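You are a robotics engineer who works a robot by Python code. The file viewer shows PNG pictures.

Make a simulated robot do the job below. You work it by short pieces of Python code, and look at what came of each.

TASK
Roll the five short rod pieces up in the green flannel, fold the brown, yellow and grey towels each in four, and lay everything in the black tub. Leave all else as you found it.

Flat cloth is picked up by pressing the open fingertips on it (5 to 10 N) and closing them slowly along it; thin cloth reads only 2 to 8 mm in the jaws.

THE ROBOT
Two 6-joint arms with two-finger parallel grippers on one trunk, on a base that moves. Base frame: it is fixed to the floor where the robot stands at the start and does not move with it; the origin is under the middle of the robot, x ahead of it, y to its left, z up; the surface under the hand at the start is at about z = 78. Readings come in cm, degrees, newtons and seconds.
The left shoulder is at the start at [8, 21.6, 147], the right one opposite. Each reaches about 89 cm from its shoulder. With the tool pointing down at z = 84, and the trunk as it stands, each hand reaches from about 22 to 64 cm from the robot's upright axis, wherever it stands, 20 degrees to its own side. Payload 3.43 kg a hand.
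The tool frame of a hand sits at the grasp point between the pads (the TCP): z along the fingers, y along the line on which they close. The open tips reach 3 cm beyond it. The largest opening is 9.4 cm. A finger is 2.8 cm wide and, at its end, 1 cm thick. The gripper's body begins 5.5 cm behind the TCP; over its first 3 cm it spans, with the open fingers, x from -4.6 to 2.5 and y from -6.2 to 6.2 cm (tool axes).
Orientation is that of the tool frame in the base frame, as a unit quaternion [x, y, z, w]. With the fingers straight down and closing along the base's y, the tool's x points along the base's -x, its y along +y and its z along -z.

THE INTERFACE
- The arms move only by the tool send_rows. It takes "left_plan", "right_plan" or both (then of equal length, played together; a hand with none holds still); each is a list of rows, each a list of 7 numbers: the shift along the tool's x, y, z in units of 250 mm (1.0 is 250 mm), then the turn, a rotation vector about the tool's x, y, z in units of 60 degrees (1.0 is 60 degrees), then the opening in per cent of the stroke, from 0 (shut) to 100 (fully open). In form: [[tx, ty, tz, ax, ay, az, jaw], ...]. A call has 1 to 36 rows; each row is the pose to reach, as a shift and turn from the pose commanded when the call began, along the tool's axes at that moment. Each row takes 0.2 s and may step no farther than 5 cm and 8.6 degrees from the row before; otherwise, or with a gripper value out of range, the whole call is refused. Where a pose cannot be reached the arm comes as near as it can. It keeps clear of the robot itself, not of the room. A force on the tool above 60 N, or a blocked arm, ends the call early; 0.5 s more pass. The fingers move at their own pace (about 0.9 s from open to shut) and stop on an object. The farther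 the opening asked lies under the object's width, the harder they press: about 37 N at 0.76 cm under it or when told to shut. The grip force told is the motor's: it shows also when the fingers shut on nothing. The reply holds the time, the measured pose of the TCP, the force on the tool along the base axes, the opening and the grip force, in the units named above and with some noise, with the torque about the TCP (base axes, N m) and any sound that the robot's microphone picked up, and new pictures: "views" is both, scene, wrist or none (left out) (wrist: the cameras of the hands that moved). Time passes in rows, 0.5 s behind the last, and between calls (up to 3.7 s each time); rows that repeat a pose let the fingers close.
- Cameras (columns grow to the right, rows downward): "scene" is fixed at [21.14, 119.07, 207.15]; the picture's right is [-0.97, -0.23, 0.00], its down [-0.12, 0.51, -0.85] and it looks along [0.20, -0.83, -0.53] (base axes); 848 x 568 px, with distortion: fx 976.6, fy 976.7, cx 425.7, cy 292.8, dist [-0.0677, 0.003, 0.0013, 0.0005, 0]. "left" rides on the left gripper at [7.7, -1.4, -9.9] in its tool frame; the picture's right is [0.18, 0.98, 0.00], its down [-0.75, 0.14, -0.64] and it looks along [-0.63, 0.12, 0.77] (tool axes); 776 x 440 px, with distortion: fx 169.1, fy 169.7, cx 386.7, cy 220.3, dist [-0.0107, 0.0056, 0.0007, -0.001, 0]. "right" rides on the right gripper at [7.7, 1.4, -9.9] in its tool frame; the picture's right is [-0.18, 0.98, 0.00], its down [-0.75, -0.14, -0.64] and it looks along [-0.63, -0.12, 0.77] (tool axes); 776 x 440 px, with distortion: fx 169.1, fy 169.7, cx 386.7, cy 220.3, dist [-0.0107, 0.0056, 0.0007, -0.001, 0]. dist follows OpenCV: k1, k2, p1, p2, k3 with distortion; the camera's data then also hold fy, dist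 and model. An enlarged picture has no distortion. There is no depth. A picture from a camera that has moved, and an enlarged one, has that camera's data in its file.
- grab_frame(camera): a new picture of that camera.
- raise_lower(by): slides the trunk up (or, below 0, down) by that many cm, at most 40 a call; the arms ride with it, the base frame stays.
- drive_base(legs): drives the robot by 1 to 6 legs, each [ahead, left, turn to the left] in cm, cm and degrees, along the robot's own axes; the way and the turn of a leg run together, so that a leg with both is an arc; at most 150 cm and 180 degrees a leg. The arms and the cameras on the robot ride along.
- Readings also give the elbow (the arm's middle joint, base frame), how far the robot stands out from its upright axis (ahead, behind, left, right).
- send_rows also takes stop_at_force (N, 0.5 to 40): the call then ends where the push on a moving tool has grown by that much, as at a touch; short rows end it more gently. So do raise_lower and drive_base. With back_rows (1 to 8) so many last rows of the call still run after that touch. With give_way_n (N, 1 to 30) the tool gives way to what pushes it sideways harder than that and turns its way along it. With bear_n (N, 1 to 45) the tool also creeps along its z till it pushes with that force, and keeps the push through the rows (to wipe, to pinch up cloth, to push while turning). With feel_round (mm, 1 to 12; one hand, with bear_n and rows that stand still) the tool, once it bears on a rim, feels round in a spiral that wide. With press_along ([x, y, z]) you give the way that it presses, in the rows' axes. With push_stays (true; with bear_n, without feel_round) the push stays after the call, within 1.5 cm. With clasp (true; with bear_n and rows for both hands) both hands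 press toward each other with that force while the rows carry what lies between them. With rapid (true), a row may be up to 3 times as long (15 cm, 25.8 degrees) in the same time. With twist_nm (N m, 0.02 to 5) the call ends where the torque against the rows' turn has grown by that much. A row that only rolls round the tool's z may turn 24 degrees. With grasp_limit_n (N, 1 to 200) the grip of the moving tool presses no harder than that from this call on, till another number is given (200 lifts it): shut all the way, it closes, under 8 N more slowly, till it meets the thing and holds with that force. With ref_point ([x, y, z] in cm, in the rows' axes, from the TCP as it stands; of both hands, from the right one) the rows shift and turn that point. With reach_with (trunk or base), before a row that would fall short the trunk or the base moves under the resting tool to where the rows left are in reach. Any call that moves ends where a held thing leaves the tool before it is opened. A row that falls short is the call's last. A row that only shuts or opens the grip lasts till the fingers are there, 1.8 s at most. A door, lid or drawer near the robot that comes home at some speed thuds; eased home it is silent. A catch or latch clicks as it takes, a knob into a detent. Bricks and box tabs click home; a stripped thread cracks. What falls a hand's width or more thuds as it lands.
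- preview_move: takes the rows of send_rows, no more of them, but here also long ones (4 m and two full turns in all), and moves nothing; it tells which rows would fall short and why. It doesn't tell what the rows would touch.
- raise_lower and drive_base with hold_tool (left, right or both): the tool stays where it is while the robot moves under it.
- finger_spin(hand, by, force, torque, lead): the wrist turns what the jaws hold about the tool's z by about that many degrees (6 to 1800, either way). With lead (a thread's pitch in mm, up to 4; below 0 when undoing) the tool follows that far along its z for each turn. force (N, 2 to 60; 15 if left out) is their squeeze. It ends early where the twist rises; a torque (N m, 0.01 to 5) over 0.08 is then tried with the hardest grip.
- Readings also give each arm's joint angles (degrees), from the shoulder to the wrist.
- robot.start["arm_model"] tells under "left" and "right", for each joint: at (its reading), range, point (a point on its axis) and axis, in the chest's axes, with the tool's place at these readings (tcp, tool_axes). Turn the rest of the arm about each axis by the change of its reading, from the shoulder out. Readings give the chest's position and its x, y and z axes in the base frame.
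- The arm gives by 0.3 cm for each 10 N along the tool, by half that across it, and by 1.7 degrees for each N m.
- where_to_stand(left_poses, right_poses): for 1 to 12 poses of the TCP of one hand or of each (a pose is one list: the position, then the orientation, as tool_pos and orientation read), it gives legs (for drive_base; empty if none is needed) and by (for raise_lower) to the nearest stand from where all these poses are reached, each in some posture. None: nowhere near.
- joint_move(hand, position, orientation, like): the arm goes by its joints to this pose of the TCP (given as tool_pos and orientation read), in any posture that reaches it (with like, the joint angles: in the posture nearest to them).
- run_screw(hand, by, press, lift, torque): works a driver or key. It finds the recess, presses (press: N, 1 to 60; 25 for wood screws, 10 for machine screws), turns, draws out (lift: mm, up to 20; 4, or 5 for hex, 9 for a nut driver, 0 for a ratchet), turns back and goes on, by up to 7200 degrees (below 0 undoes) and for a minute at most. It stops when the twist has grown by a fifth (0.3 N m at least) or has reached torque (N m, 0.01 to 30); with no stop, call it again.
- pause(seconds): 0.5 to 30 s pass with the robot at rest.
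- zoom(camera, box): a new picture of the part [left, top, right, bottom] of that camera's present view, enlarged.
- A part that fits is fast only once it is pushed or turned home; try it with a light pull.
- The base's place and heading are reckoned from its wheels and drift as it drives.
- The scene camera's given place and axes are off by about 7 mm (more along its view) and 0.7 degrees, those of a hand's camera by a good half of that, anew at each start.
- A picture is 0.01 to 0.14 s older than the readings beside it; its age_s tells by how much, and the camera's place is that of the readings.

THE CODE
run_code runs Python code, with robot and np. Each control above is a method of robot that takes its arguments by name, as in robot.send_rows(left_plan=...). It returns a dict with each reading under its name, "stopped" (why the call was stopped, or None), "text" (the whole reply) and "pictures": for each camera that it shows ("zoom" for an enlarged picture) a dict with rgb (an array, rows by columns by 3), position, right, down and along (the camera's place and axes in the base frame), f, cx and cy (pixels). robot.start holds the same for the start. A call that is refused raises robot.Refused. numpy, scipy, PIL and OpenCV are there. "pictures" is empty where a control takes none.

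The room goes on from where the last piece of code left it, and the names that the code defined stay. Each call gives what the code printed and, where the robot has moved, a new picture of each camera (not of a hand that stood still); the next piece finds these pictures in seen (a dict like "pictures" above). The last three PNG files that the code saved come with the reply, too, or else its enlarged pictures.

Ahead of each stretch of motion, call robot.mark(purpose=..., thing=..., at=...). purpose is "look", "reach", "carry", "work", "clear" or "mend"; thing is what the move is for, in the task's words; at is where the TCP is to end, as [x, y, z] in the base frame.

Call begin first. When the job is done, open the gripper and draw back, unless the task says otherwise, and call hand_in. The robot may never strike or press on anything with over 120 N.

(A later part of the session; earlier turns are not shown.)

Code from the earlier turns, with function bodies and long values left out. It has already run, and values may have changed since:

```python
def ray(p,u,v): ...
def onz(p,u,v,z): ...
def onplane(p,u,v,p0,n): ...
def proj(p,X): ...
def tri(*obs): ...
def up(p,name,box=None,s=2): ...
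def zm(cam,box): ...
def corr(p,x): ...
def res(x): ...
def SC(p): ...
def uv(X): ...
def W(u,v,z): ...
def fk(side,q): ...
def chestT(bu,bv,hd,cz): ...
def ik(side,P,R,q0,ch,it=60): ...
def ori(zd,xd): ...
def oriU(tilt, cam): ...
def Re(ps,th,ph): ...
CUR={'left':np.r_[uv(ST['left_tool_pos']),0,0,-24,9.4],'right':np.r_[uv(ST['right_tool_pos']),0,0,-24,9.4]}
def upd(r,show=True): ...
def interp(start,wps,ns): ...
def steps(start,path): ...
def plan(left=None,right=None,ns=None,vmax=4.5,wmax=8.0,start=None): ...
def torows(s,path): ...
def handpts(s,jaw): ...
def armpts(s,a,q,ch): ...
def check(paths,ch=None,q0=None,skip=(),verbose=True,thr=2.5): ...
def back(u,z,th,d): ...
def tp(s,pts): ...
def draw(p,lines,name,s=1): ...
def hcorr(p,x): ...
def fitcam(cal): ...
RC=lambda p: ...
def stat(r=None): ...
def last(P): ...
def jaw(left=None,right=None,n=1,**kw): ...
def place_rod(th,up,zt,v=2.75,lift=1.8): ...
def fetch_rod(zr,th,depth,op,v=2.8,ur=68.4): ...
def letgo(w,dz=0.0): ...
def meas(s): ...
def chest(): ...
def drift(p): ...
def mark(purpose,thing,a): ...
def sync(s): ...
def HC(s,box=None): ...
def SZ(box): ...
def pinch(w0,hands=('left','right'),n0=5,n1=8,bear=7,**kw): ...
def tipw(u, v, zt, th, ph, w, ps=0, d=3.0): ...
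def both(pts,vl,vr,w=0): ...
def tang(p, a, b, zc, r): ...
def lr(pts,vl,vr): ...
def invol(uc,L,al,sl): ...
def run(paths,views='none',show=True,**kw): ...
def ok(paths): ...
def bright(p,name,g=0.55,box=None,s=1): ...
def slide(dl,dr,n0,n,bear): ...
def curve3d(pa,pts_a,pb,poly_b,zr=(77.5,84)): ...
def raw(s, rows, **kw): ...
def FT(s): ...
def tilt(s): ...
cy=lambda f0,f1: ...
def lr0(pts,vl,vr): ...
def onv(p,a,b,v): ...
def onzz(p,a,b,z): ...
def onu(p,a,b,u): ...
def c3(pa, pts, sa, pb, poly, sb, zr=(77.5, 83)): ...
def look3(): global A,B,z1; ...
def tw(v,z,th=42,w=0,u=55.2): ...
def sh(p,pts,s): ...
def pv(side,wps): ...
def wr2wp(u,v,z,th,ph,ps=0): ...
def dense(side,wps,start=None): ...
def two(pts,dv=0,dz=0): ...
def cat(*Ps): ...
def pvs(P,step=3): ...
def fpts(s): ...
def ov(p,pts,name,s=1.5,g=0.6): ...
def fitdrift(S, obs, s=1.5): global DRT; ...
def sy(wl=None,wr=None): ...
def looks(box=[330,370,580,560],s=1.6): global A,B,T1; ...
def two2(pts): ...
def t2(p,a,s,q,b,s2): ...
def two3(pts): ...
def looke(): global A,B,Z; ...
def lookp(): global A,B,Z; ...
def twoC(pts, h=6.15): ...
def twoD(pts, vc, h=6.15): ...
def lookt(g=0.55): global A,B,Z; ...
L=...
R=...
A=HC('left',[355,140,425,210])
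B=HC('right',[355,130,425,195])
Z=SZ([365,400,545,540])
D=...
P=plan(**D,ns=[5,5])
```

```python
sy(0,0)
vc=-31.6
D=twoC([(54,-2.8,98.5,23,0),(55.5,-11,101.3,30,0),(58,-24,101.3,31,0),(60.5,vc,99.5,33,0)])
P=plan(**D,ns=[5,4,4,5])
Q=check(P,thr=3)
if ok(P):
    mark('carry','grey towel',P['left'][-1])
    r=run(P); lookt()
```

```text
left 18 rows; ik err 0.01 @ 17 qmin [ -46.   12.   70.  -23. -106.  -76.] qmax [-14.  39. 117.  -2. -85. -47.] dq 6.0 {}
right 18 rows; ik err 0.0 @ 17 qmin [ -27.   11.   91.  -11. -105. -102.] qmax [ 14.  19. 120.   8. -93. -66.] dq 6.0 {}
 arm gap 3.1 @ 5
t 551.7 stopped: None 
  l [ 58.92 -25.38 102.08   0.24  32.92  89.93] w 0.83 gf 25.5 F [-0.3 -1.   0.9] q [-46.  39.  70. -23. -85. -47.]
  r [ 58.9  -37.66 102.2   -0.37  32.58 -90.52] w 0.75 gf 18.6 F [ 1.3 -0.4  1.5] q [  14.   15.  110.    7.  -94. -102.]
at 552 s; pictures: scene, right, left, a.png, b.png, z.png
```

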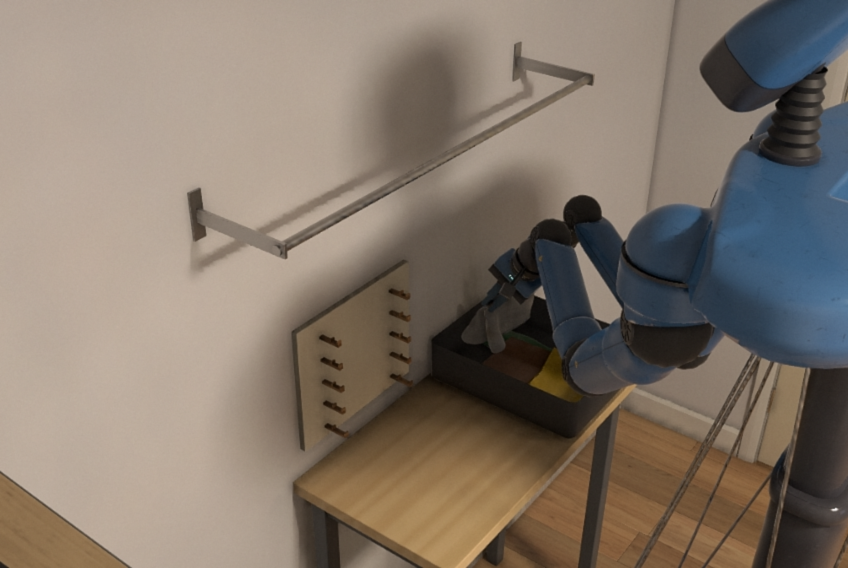

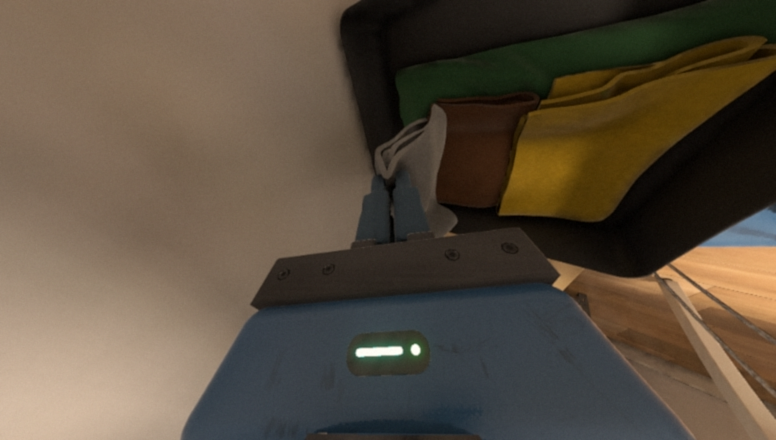

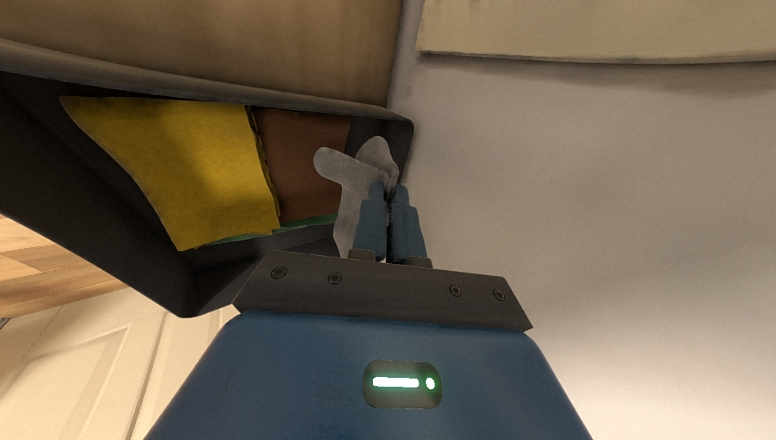

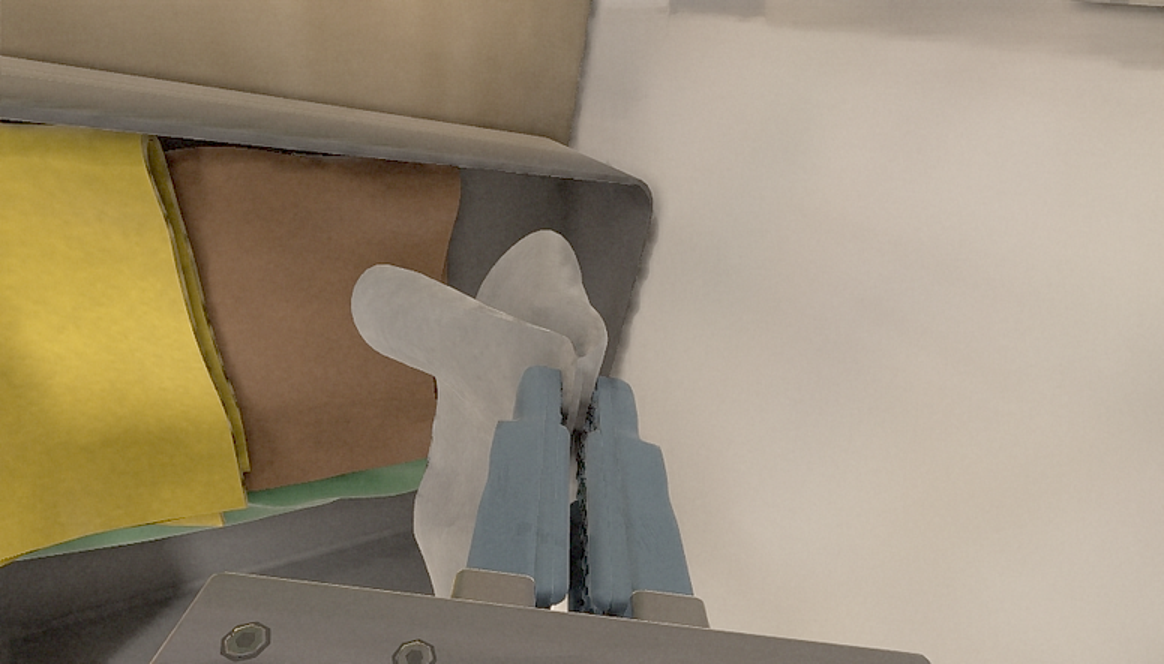

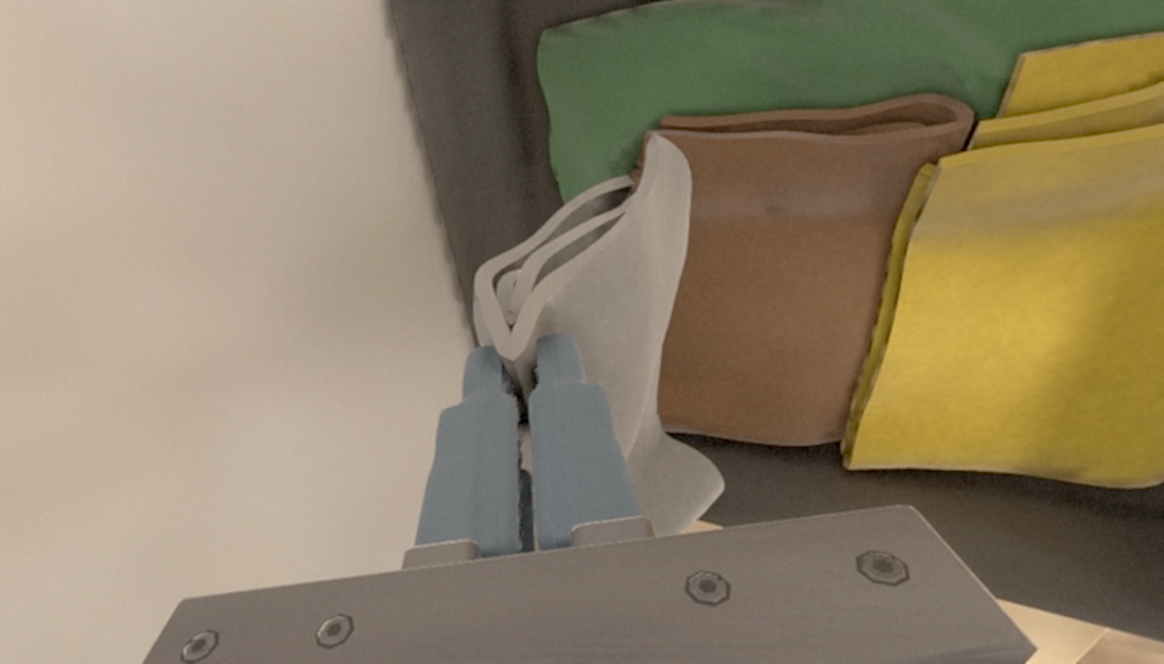

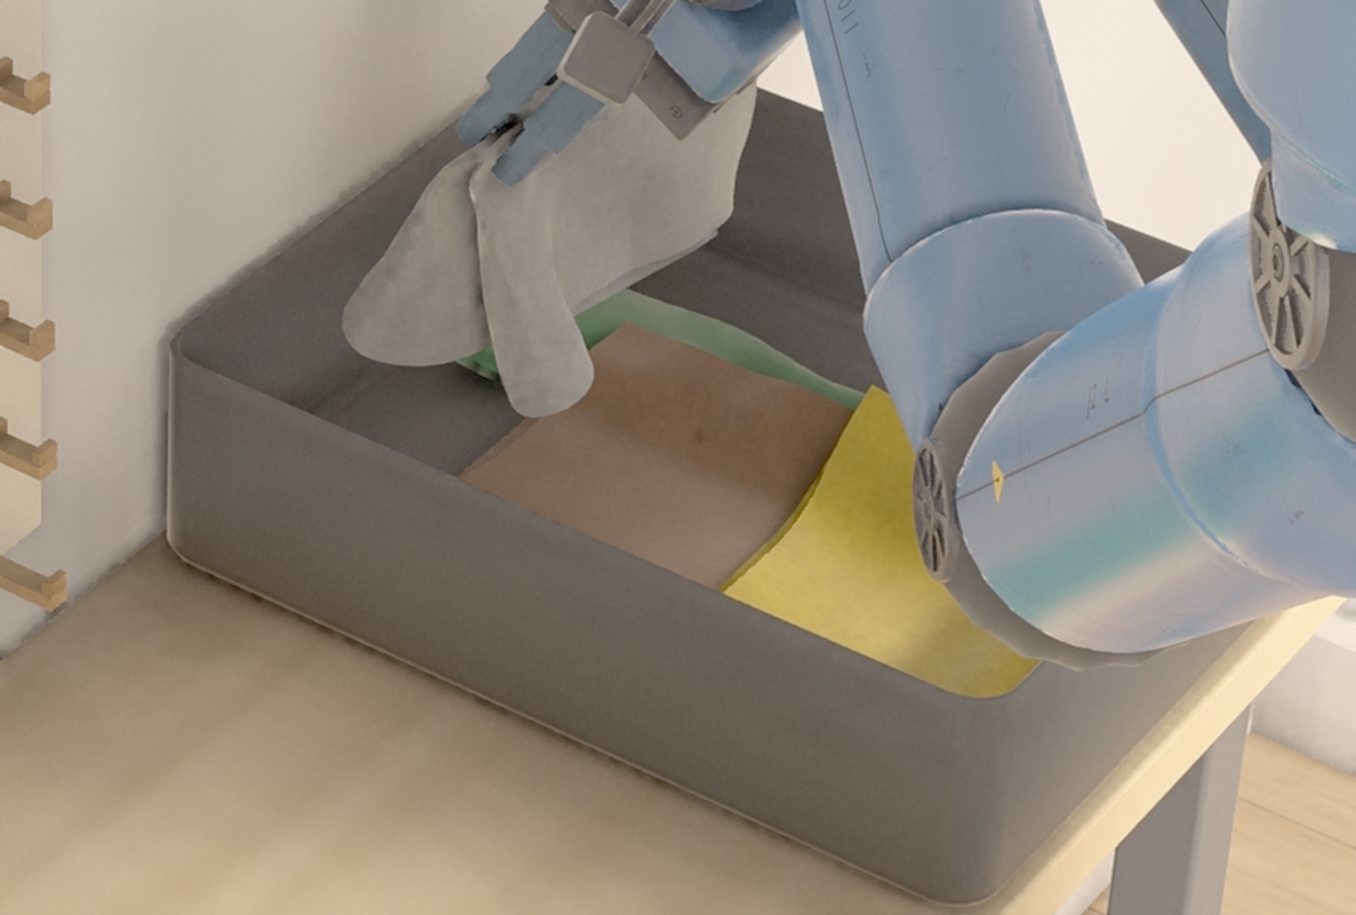

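```python
print('nearL',t2(Z,(540,416),1.6,A,(372,268),1.5))
print('farL',t2(Z,(362,355),1.6,A,(548,231),1.5))
print('nearR',t2(Z,(732,212),1.6,B,(655,135),1.5))
for n,a,b in [('y1',(222,526),(1022,55)),('y2',(221,514),(980,122)),('y3',(250,470),(925,165)),('y4',(247,505),(940,158))]:
    print(n,t2(A,a,1.5,B,b,1.5))
print('brown edge',[onzz(A,x/1.5,y/1.5,80.6).round(1) for x,y in [(461,172),(452,230),(444,280),(435,390)]])
print('brown fold',t2(A,(250,492),1.5,B,(968,115),1.5))
A2=HC('left',[250,150,330,250]); bright(A2,'/tmp/a.png',s=1.4,g=0.5)
B2=HC('right',[480,60,600,150]); bright(B2,'/tmp/b.png',s=1.4,g=0.45)
```

```text
nearL (array([ 58.32, -25.25,  88.37]), [0.11, 0.11])
farL (array([ 65.36, -23.45,  89.23]), [0.18, 0.18])
nearR (array([ 60.77, -41.58,  88.14]), [0.45, 0.45])
y1 (array([ 50.61, -41.69,  83.25]), [0.24, 0.24])
y2 (array([ 50.98, -40.07,  84.04]), [0.42, 0.42])
y3 (array([ 52.5 , -38.58,  82.6 ]), [0.07, 0.07])
y4 (array([ 52.05, -39.23,  84.73]), [0.18, 0.18])
brown edge [array([ 65.2, -23.2,  80.6]), array([ 64.8, -26.1,  80.6]), array([ 64.5, -28.8,  80.6]), array([ 64. , -36.3,  80.6])]
brown fold (array([ 51.93, -40.09,  82.71]), [0.21, 0.21])
at 552 s; pictures: a.png, b.png
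```

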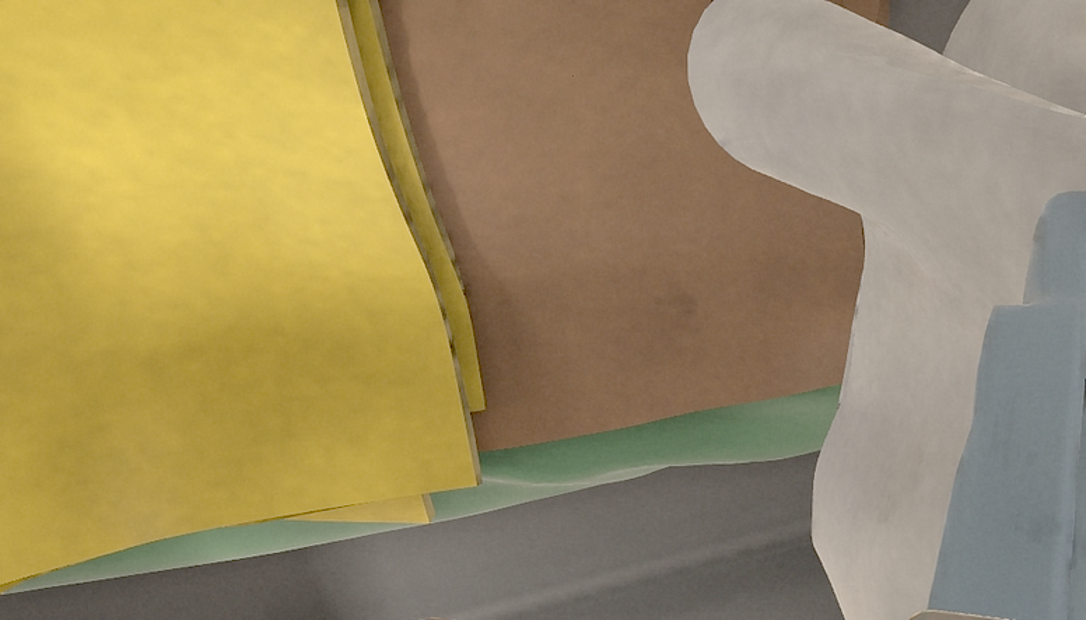

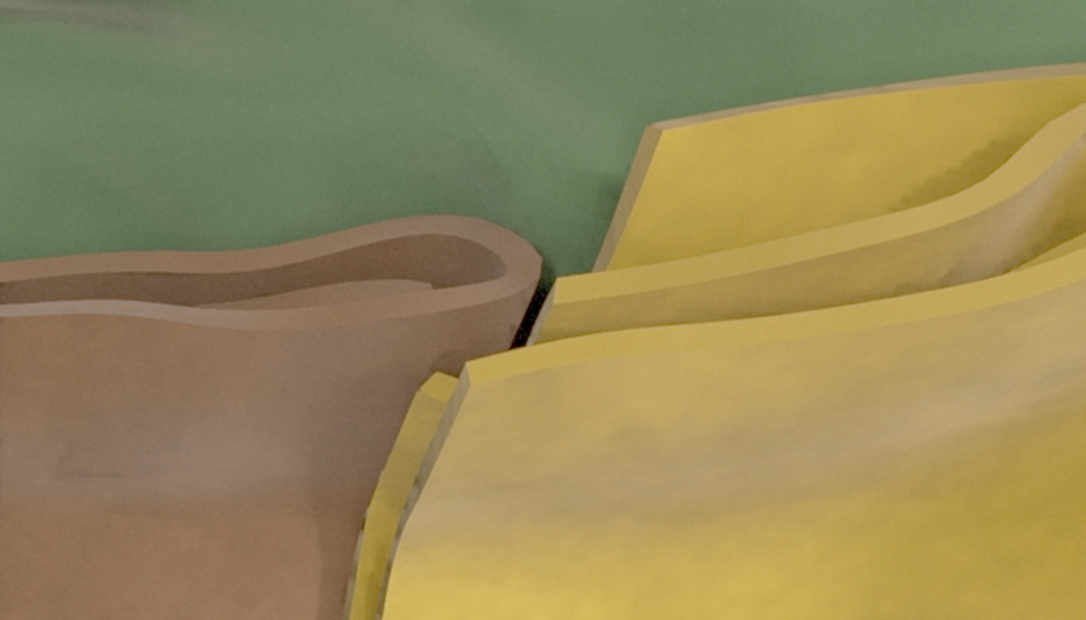

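```python
sy(0,0)
vL,vR=-25.3,-37.55
D=two3([(65.2,64.2,92.8,94.0,39,0),(62.6,62.0,90.3,91.6,37,0),(59.0,58.7,87.7,89.1,34,0),(55.6,55.6,85.2,86.8,31,0)])
P=plan(**D,ns=[6,4,3,4]); Q=check(P,thr=3)
if ok(P):
    mark('carry','grey towel',P['left'][-1])
    r=run(P); lookt()
    B2=HC('right',[290,110,450,230]); bright(B2,'/tmp/b.png',s=1.4,g=0.45)
```

```text
left 17 rows; ik err 0.01 @ 9 qmin [-49.  32.  49. -29. -84. -47.] qmax [-44.  42.  69. -23. -64. -36.] dq 5.0 {'tubL': (2.0, 16, 54)}
right 17 rows; ik err 0.01 @ 9 qmin [  13.    3.   99.    7.  -92. -106.] qmax [  16.   15.  110.    9.  -74. -102.] dq 4.0 {}
 arm gap 3.0 @ 0
t 555.9 stopped: None 
  l [ 54.09 -25.28  87.74   0.06  31.37  90.17] w 0.81 gf 24.5 F [-0.5 -0.6  1.4] q [-49.  32.  58. -25. -70. -36.]
  r [ 54.07 -37.6   89.3    0.41  31.87 -89.86] w 0.73 gf 17.9 F [ 1.1 -0.3  0.3] q [  16.    2.  103.    9.  -74. -106.]
at 556 s; pictures: scene, right, left, a.png, z.png, b.png
```

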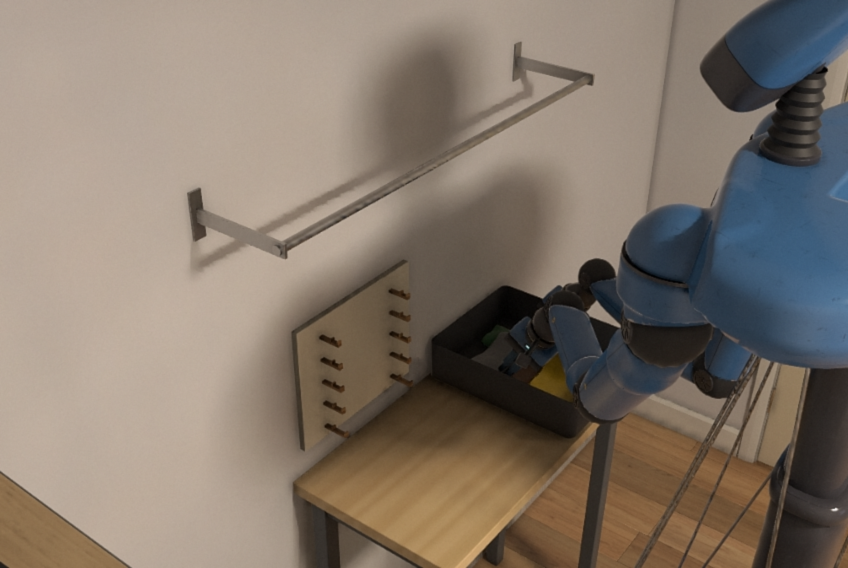

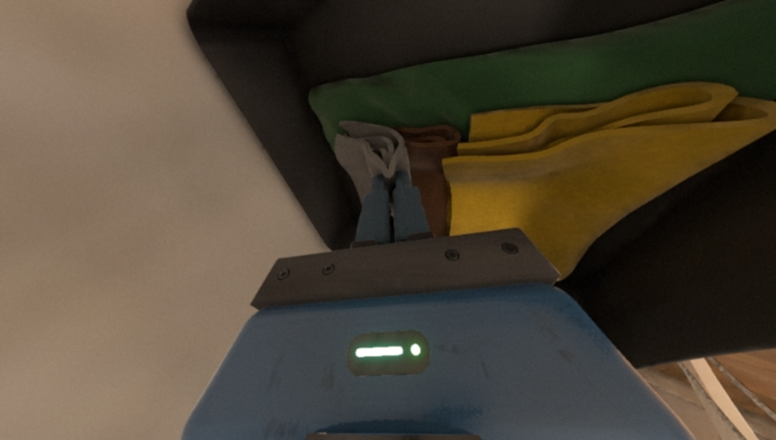

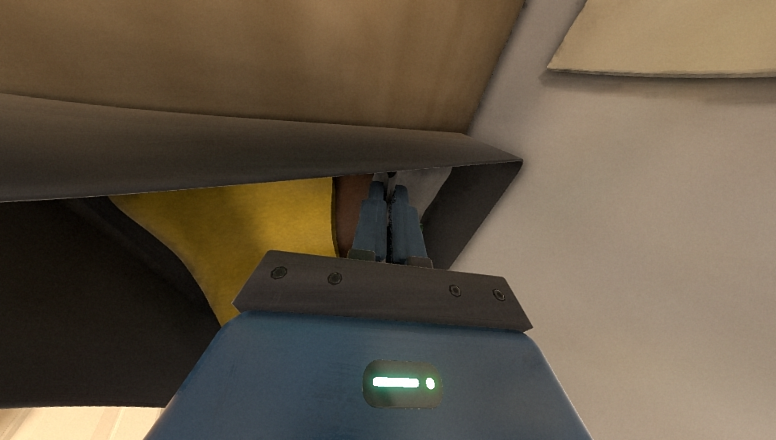

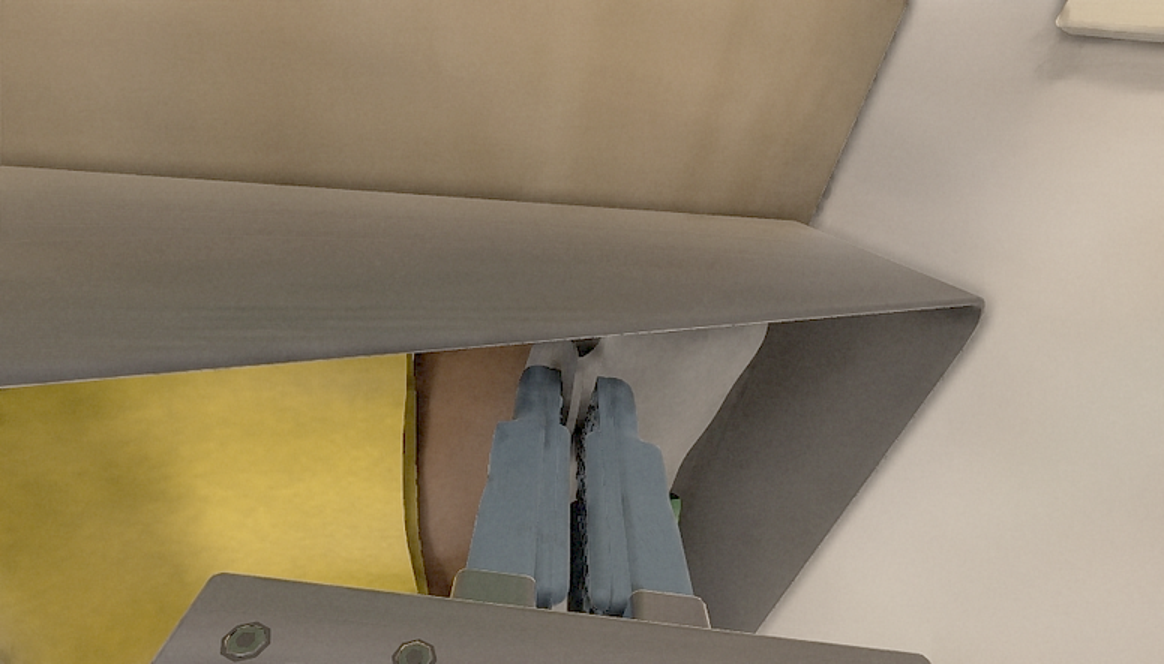

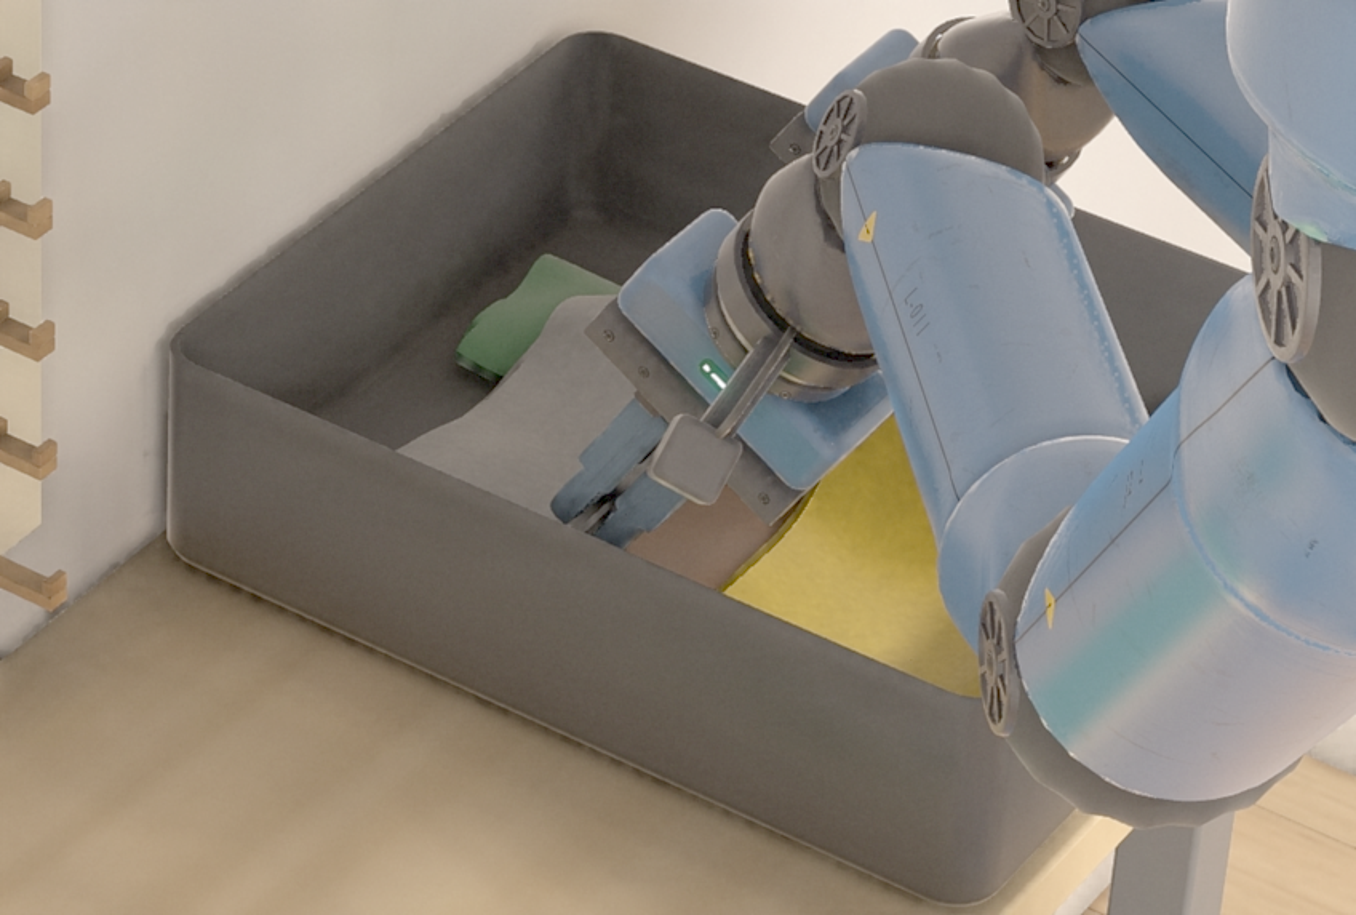

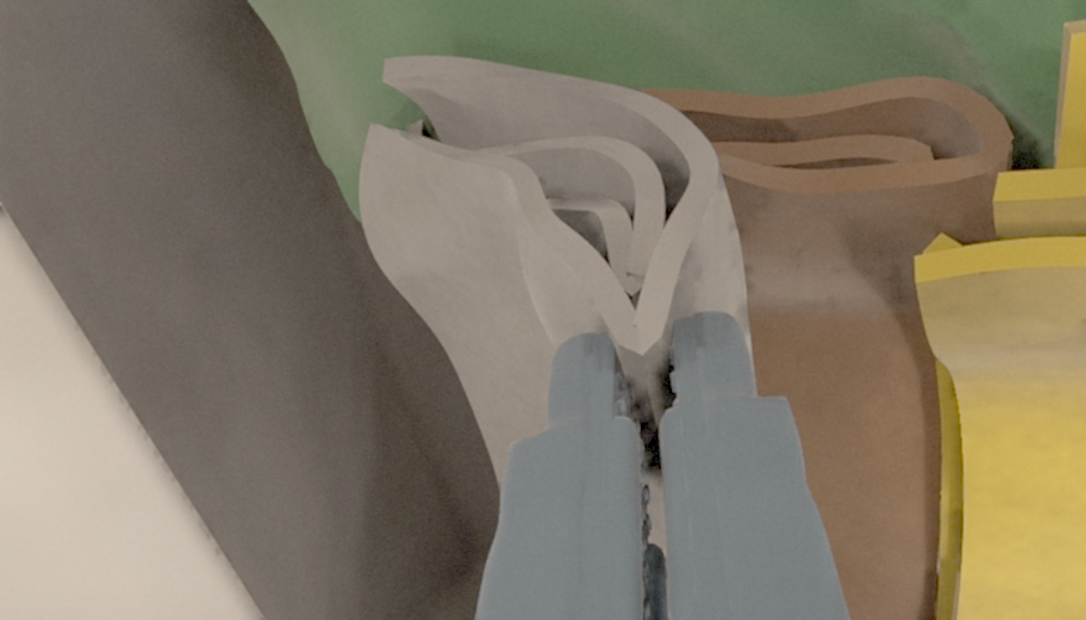

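```python
sy(0,0)
D=two3([(53.5,53.7,83.5,85.4,28,0)])
P=plan(**D,ns=[5]); Q=check(P,thr=3)
if ok(P):
    r=run(P,stop_at_force=8); lookt()
    B2=HC('right',[290,110,450,230]); bright(B2,'/tmp/b.png',s=1.4,g=0.45)
```

```text
left 5 rows; ik err 0.0 @ 2 qmin [-50.  31.  57. -25. -71. -36.] qmax [-49.  32.  58. -22. -70. -36.] dq 1.0 {'tubL': (1.5, 3, 54)}
right 5 rows; ik err 0.0 @ 2 qmin [  16.    1.  103.    8.  -77. -106.] qmax [  16.    2.  103.    9.  -75. -106.] dq 1.0 {}
 arm gap 3.2 @ 4
t 557.6 stopped: None 
  l [ 52.13 -25.25  86.15  -0.31  28.    89.78] w 0.81 gf 24.4 F [-0.8  0.5  1.7] q [-50.  31.  58. -22. -71. -36.]
  r [ 52.29 -37.45  88.09  -0.2   27.9  -90.1 ] w 0.73 gf 17.9 F [ 0.5 -0.6 -0.6] q [  16.    1.  103.    7.  -78. -106.]
at 558 s; pictures: scene, right, left, a.png, z.png, b.png
```

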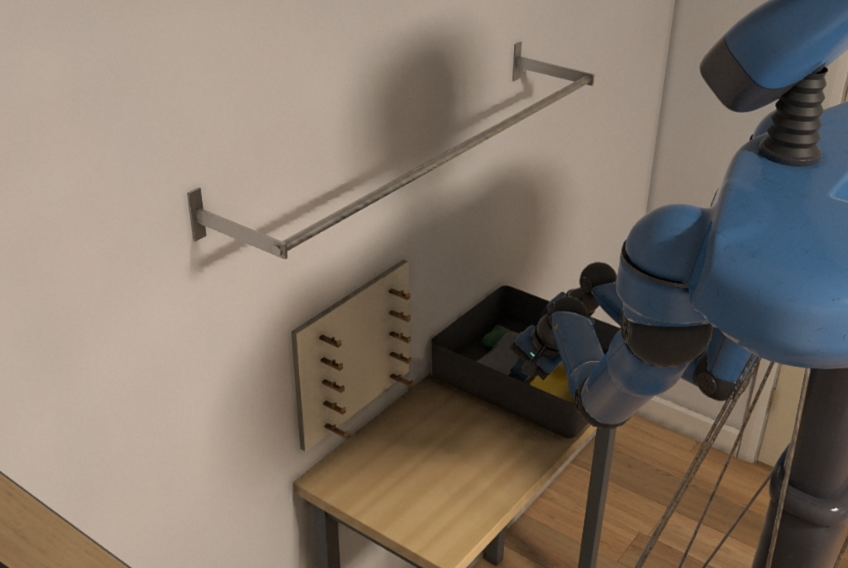

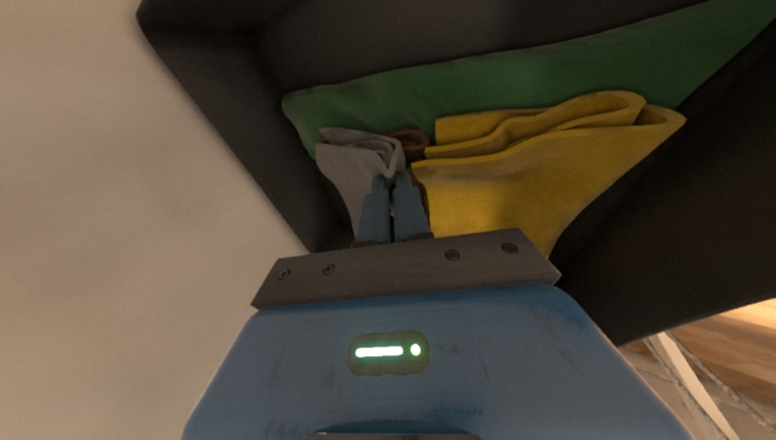

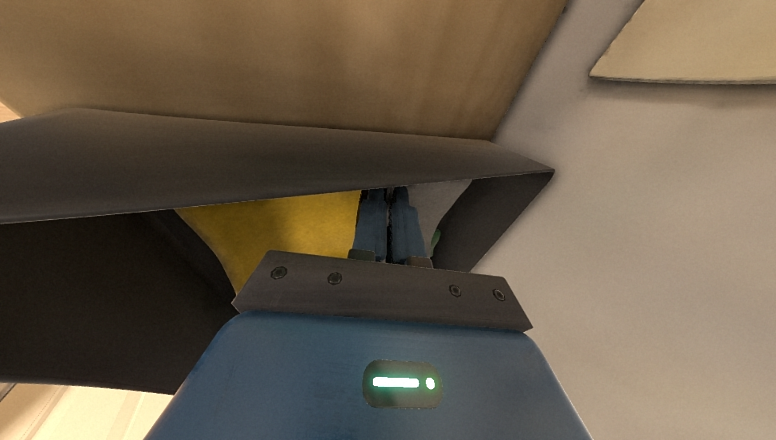

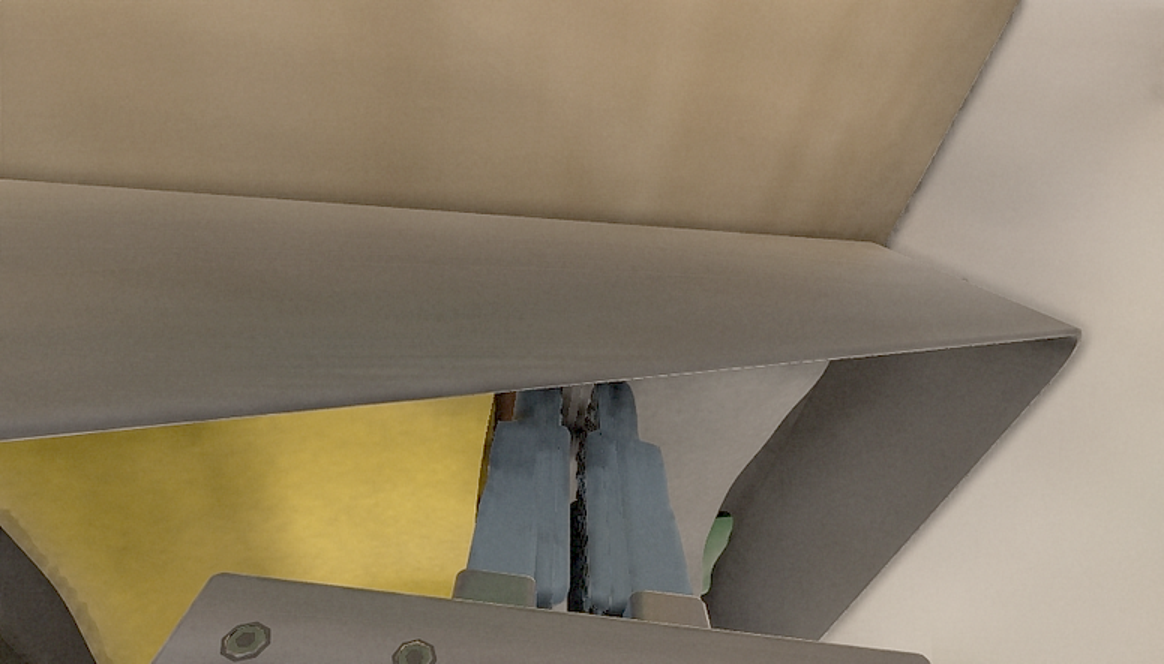

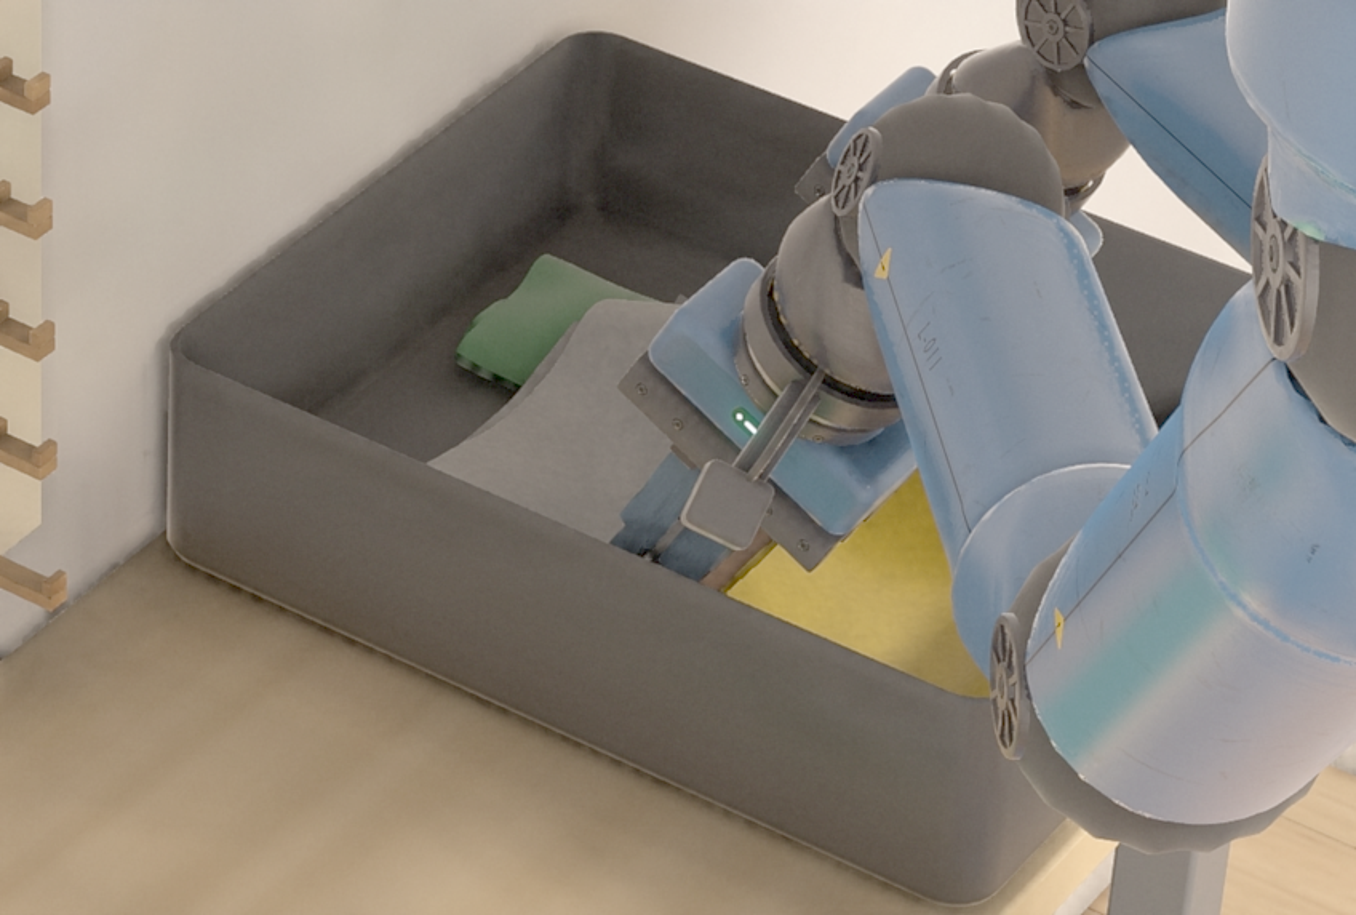

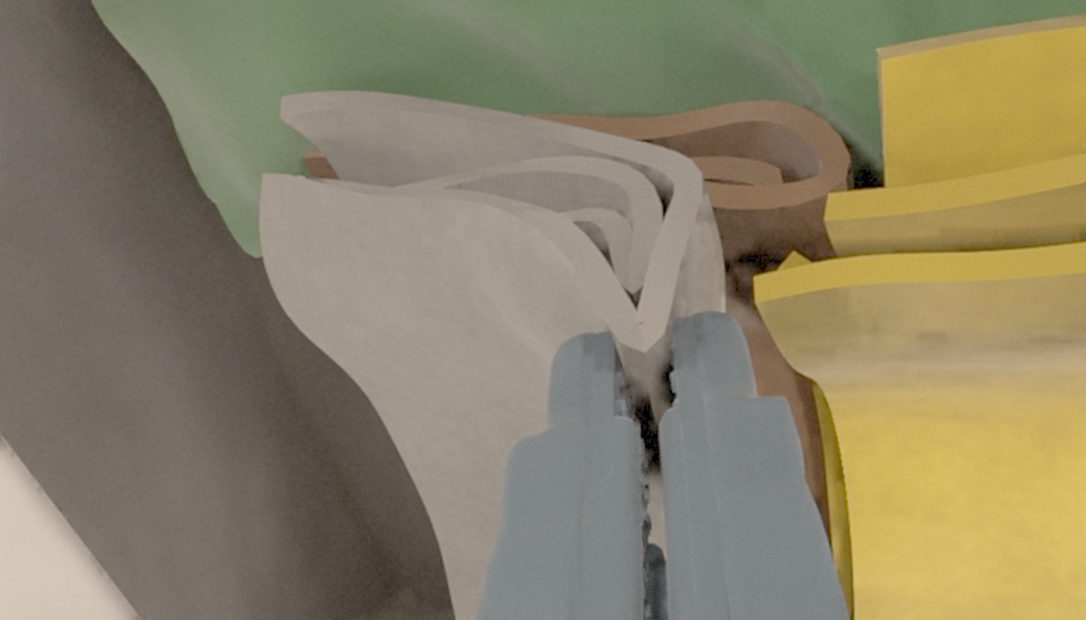

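```python
sy(0.8,0.75)
D=two3([(53.5,53.7,83.6,85.6,25,2.1),(53.4,53.6,83.65,85.7,24,2.3),(51.5,51.9,84.1,86.1,22,2.3),(50.5,50.8,87.5,88.8,22,2.8),(50.5,50.5,96,96,33,5.0)])
P=plan(**D,ns=[3,2,3,3,5])
Q=check(P,thr=3)
if ok(P):
    mark('clear','grey towel',P['left'][-1])
    r=run(P)
    A=HC('left',[240,80,490,280]); bright(A,'/tmp/a.png',s=1.7,g=0.45)
    B=HC('right',[290,60,540,260]); bright(B,'/tmp/b.png',s=1.7,g=0.45)
    Z=SZ([455,305,605,425]); bright(Z,'/tmp/z.png',g=0.45,s=1.6)
```

```text
left 16 rows; ik err 0.01 @ 6 qmin [-54.  27.  56. -26. -91. -41.] qmax [-49.  33.  85. -17. -71. -37.] dq 4.0 {'tubL': (1.5, 0, 54)}
right 16 rows; ik err 0.01 @ 1 qmin [  15.   -2.  102.    6.  -93. -106.] qmax [  18.    3.  124.   10.  -78. -105.] dq 4.0 {}
 arm gap 3.0 @ 15
t 561.4 stopped: None 
  l [ 48.82 -25.31  98.54   0.27  32.99  90.23] w 5.12 gf 0.0 F [-0.4  0.1  1.2] q [-54.  27.  85. -26. -91. -41.]
  r [ 48.95 -37.59  98.58  -0.39  32.72 -90.38] w 4.86 gf 0.1 F [ 1.7 -0.6  0.5] q [  18.   -1.  124.   10.  -92. -105.]
at 561 s; pictures: scene, right, left, a.png, b.png, z.png
```

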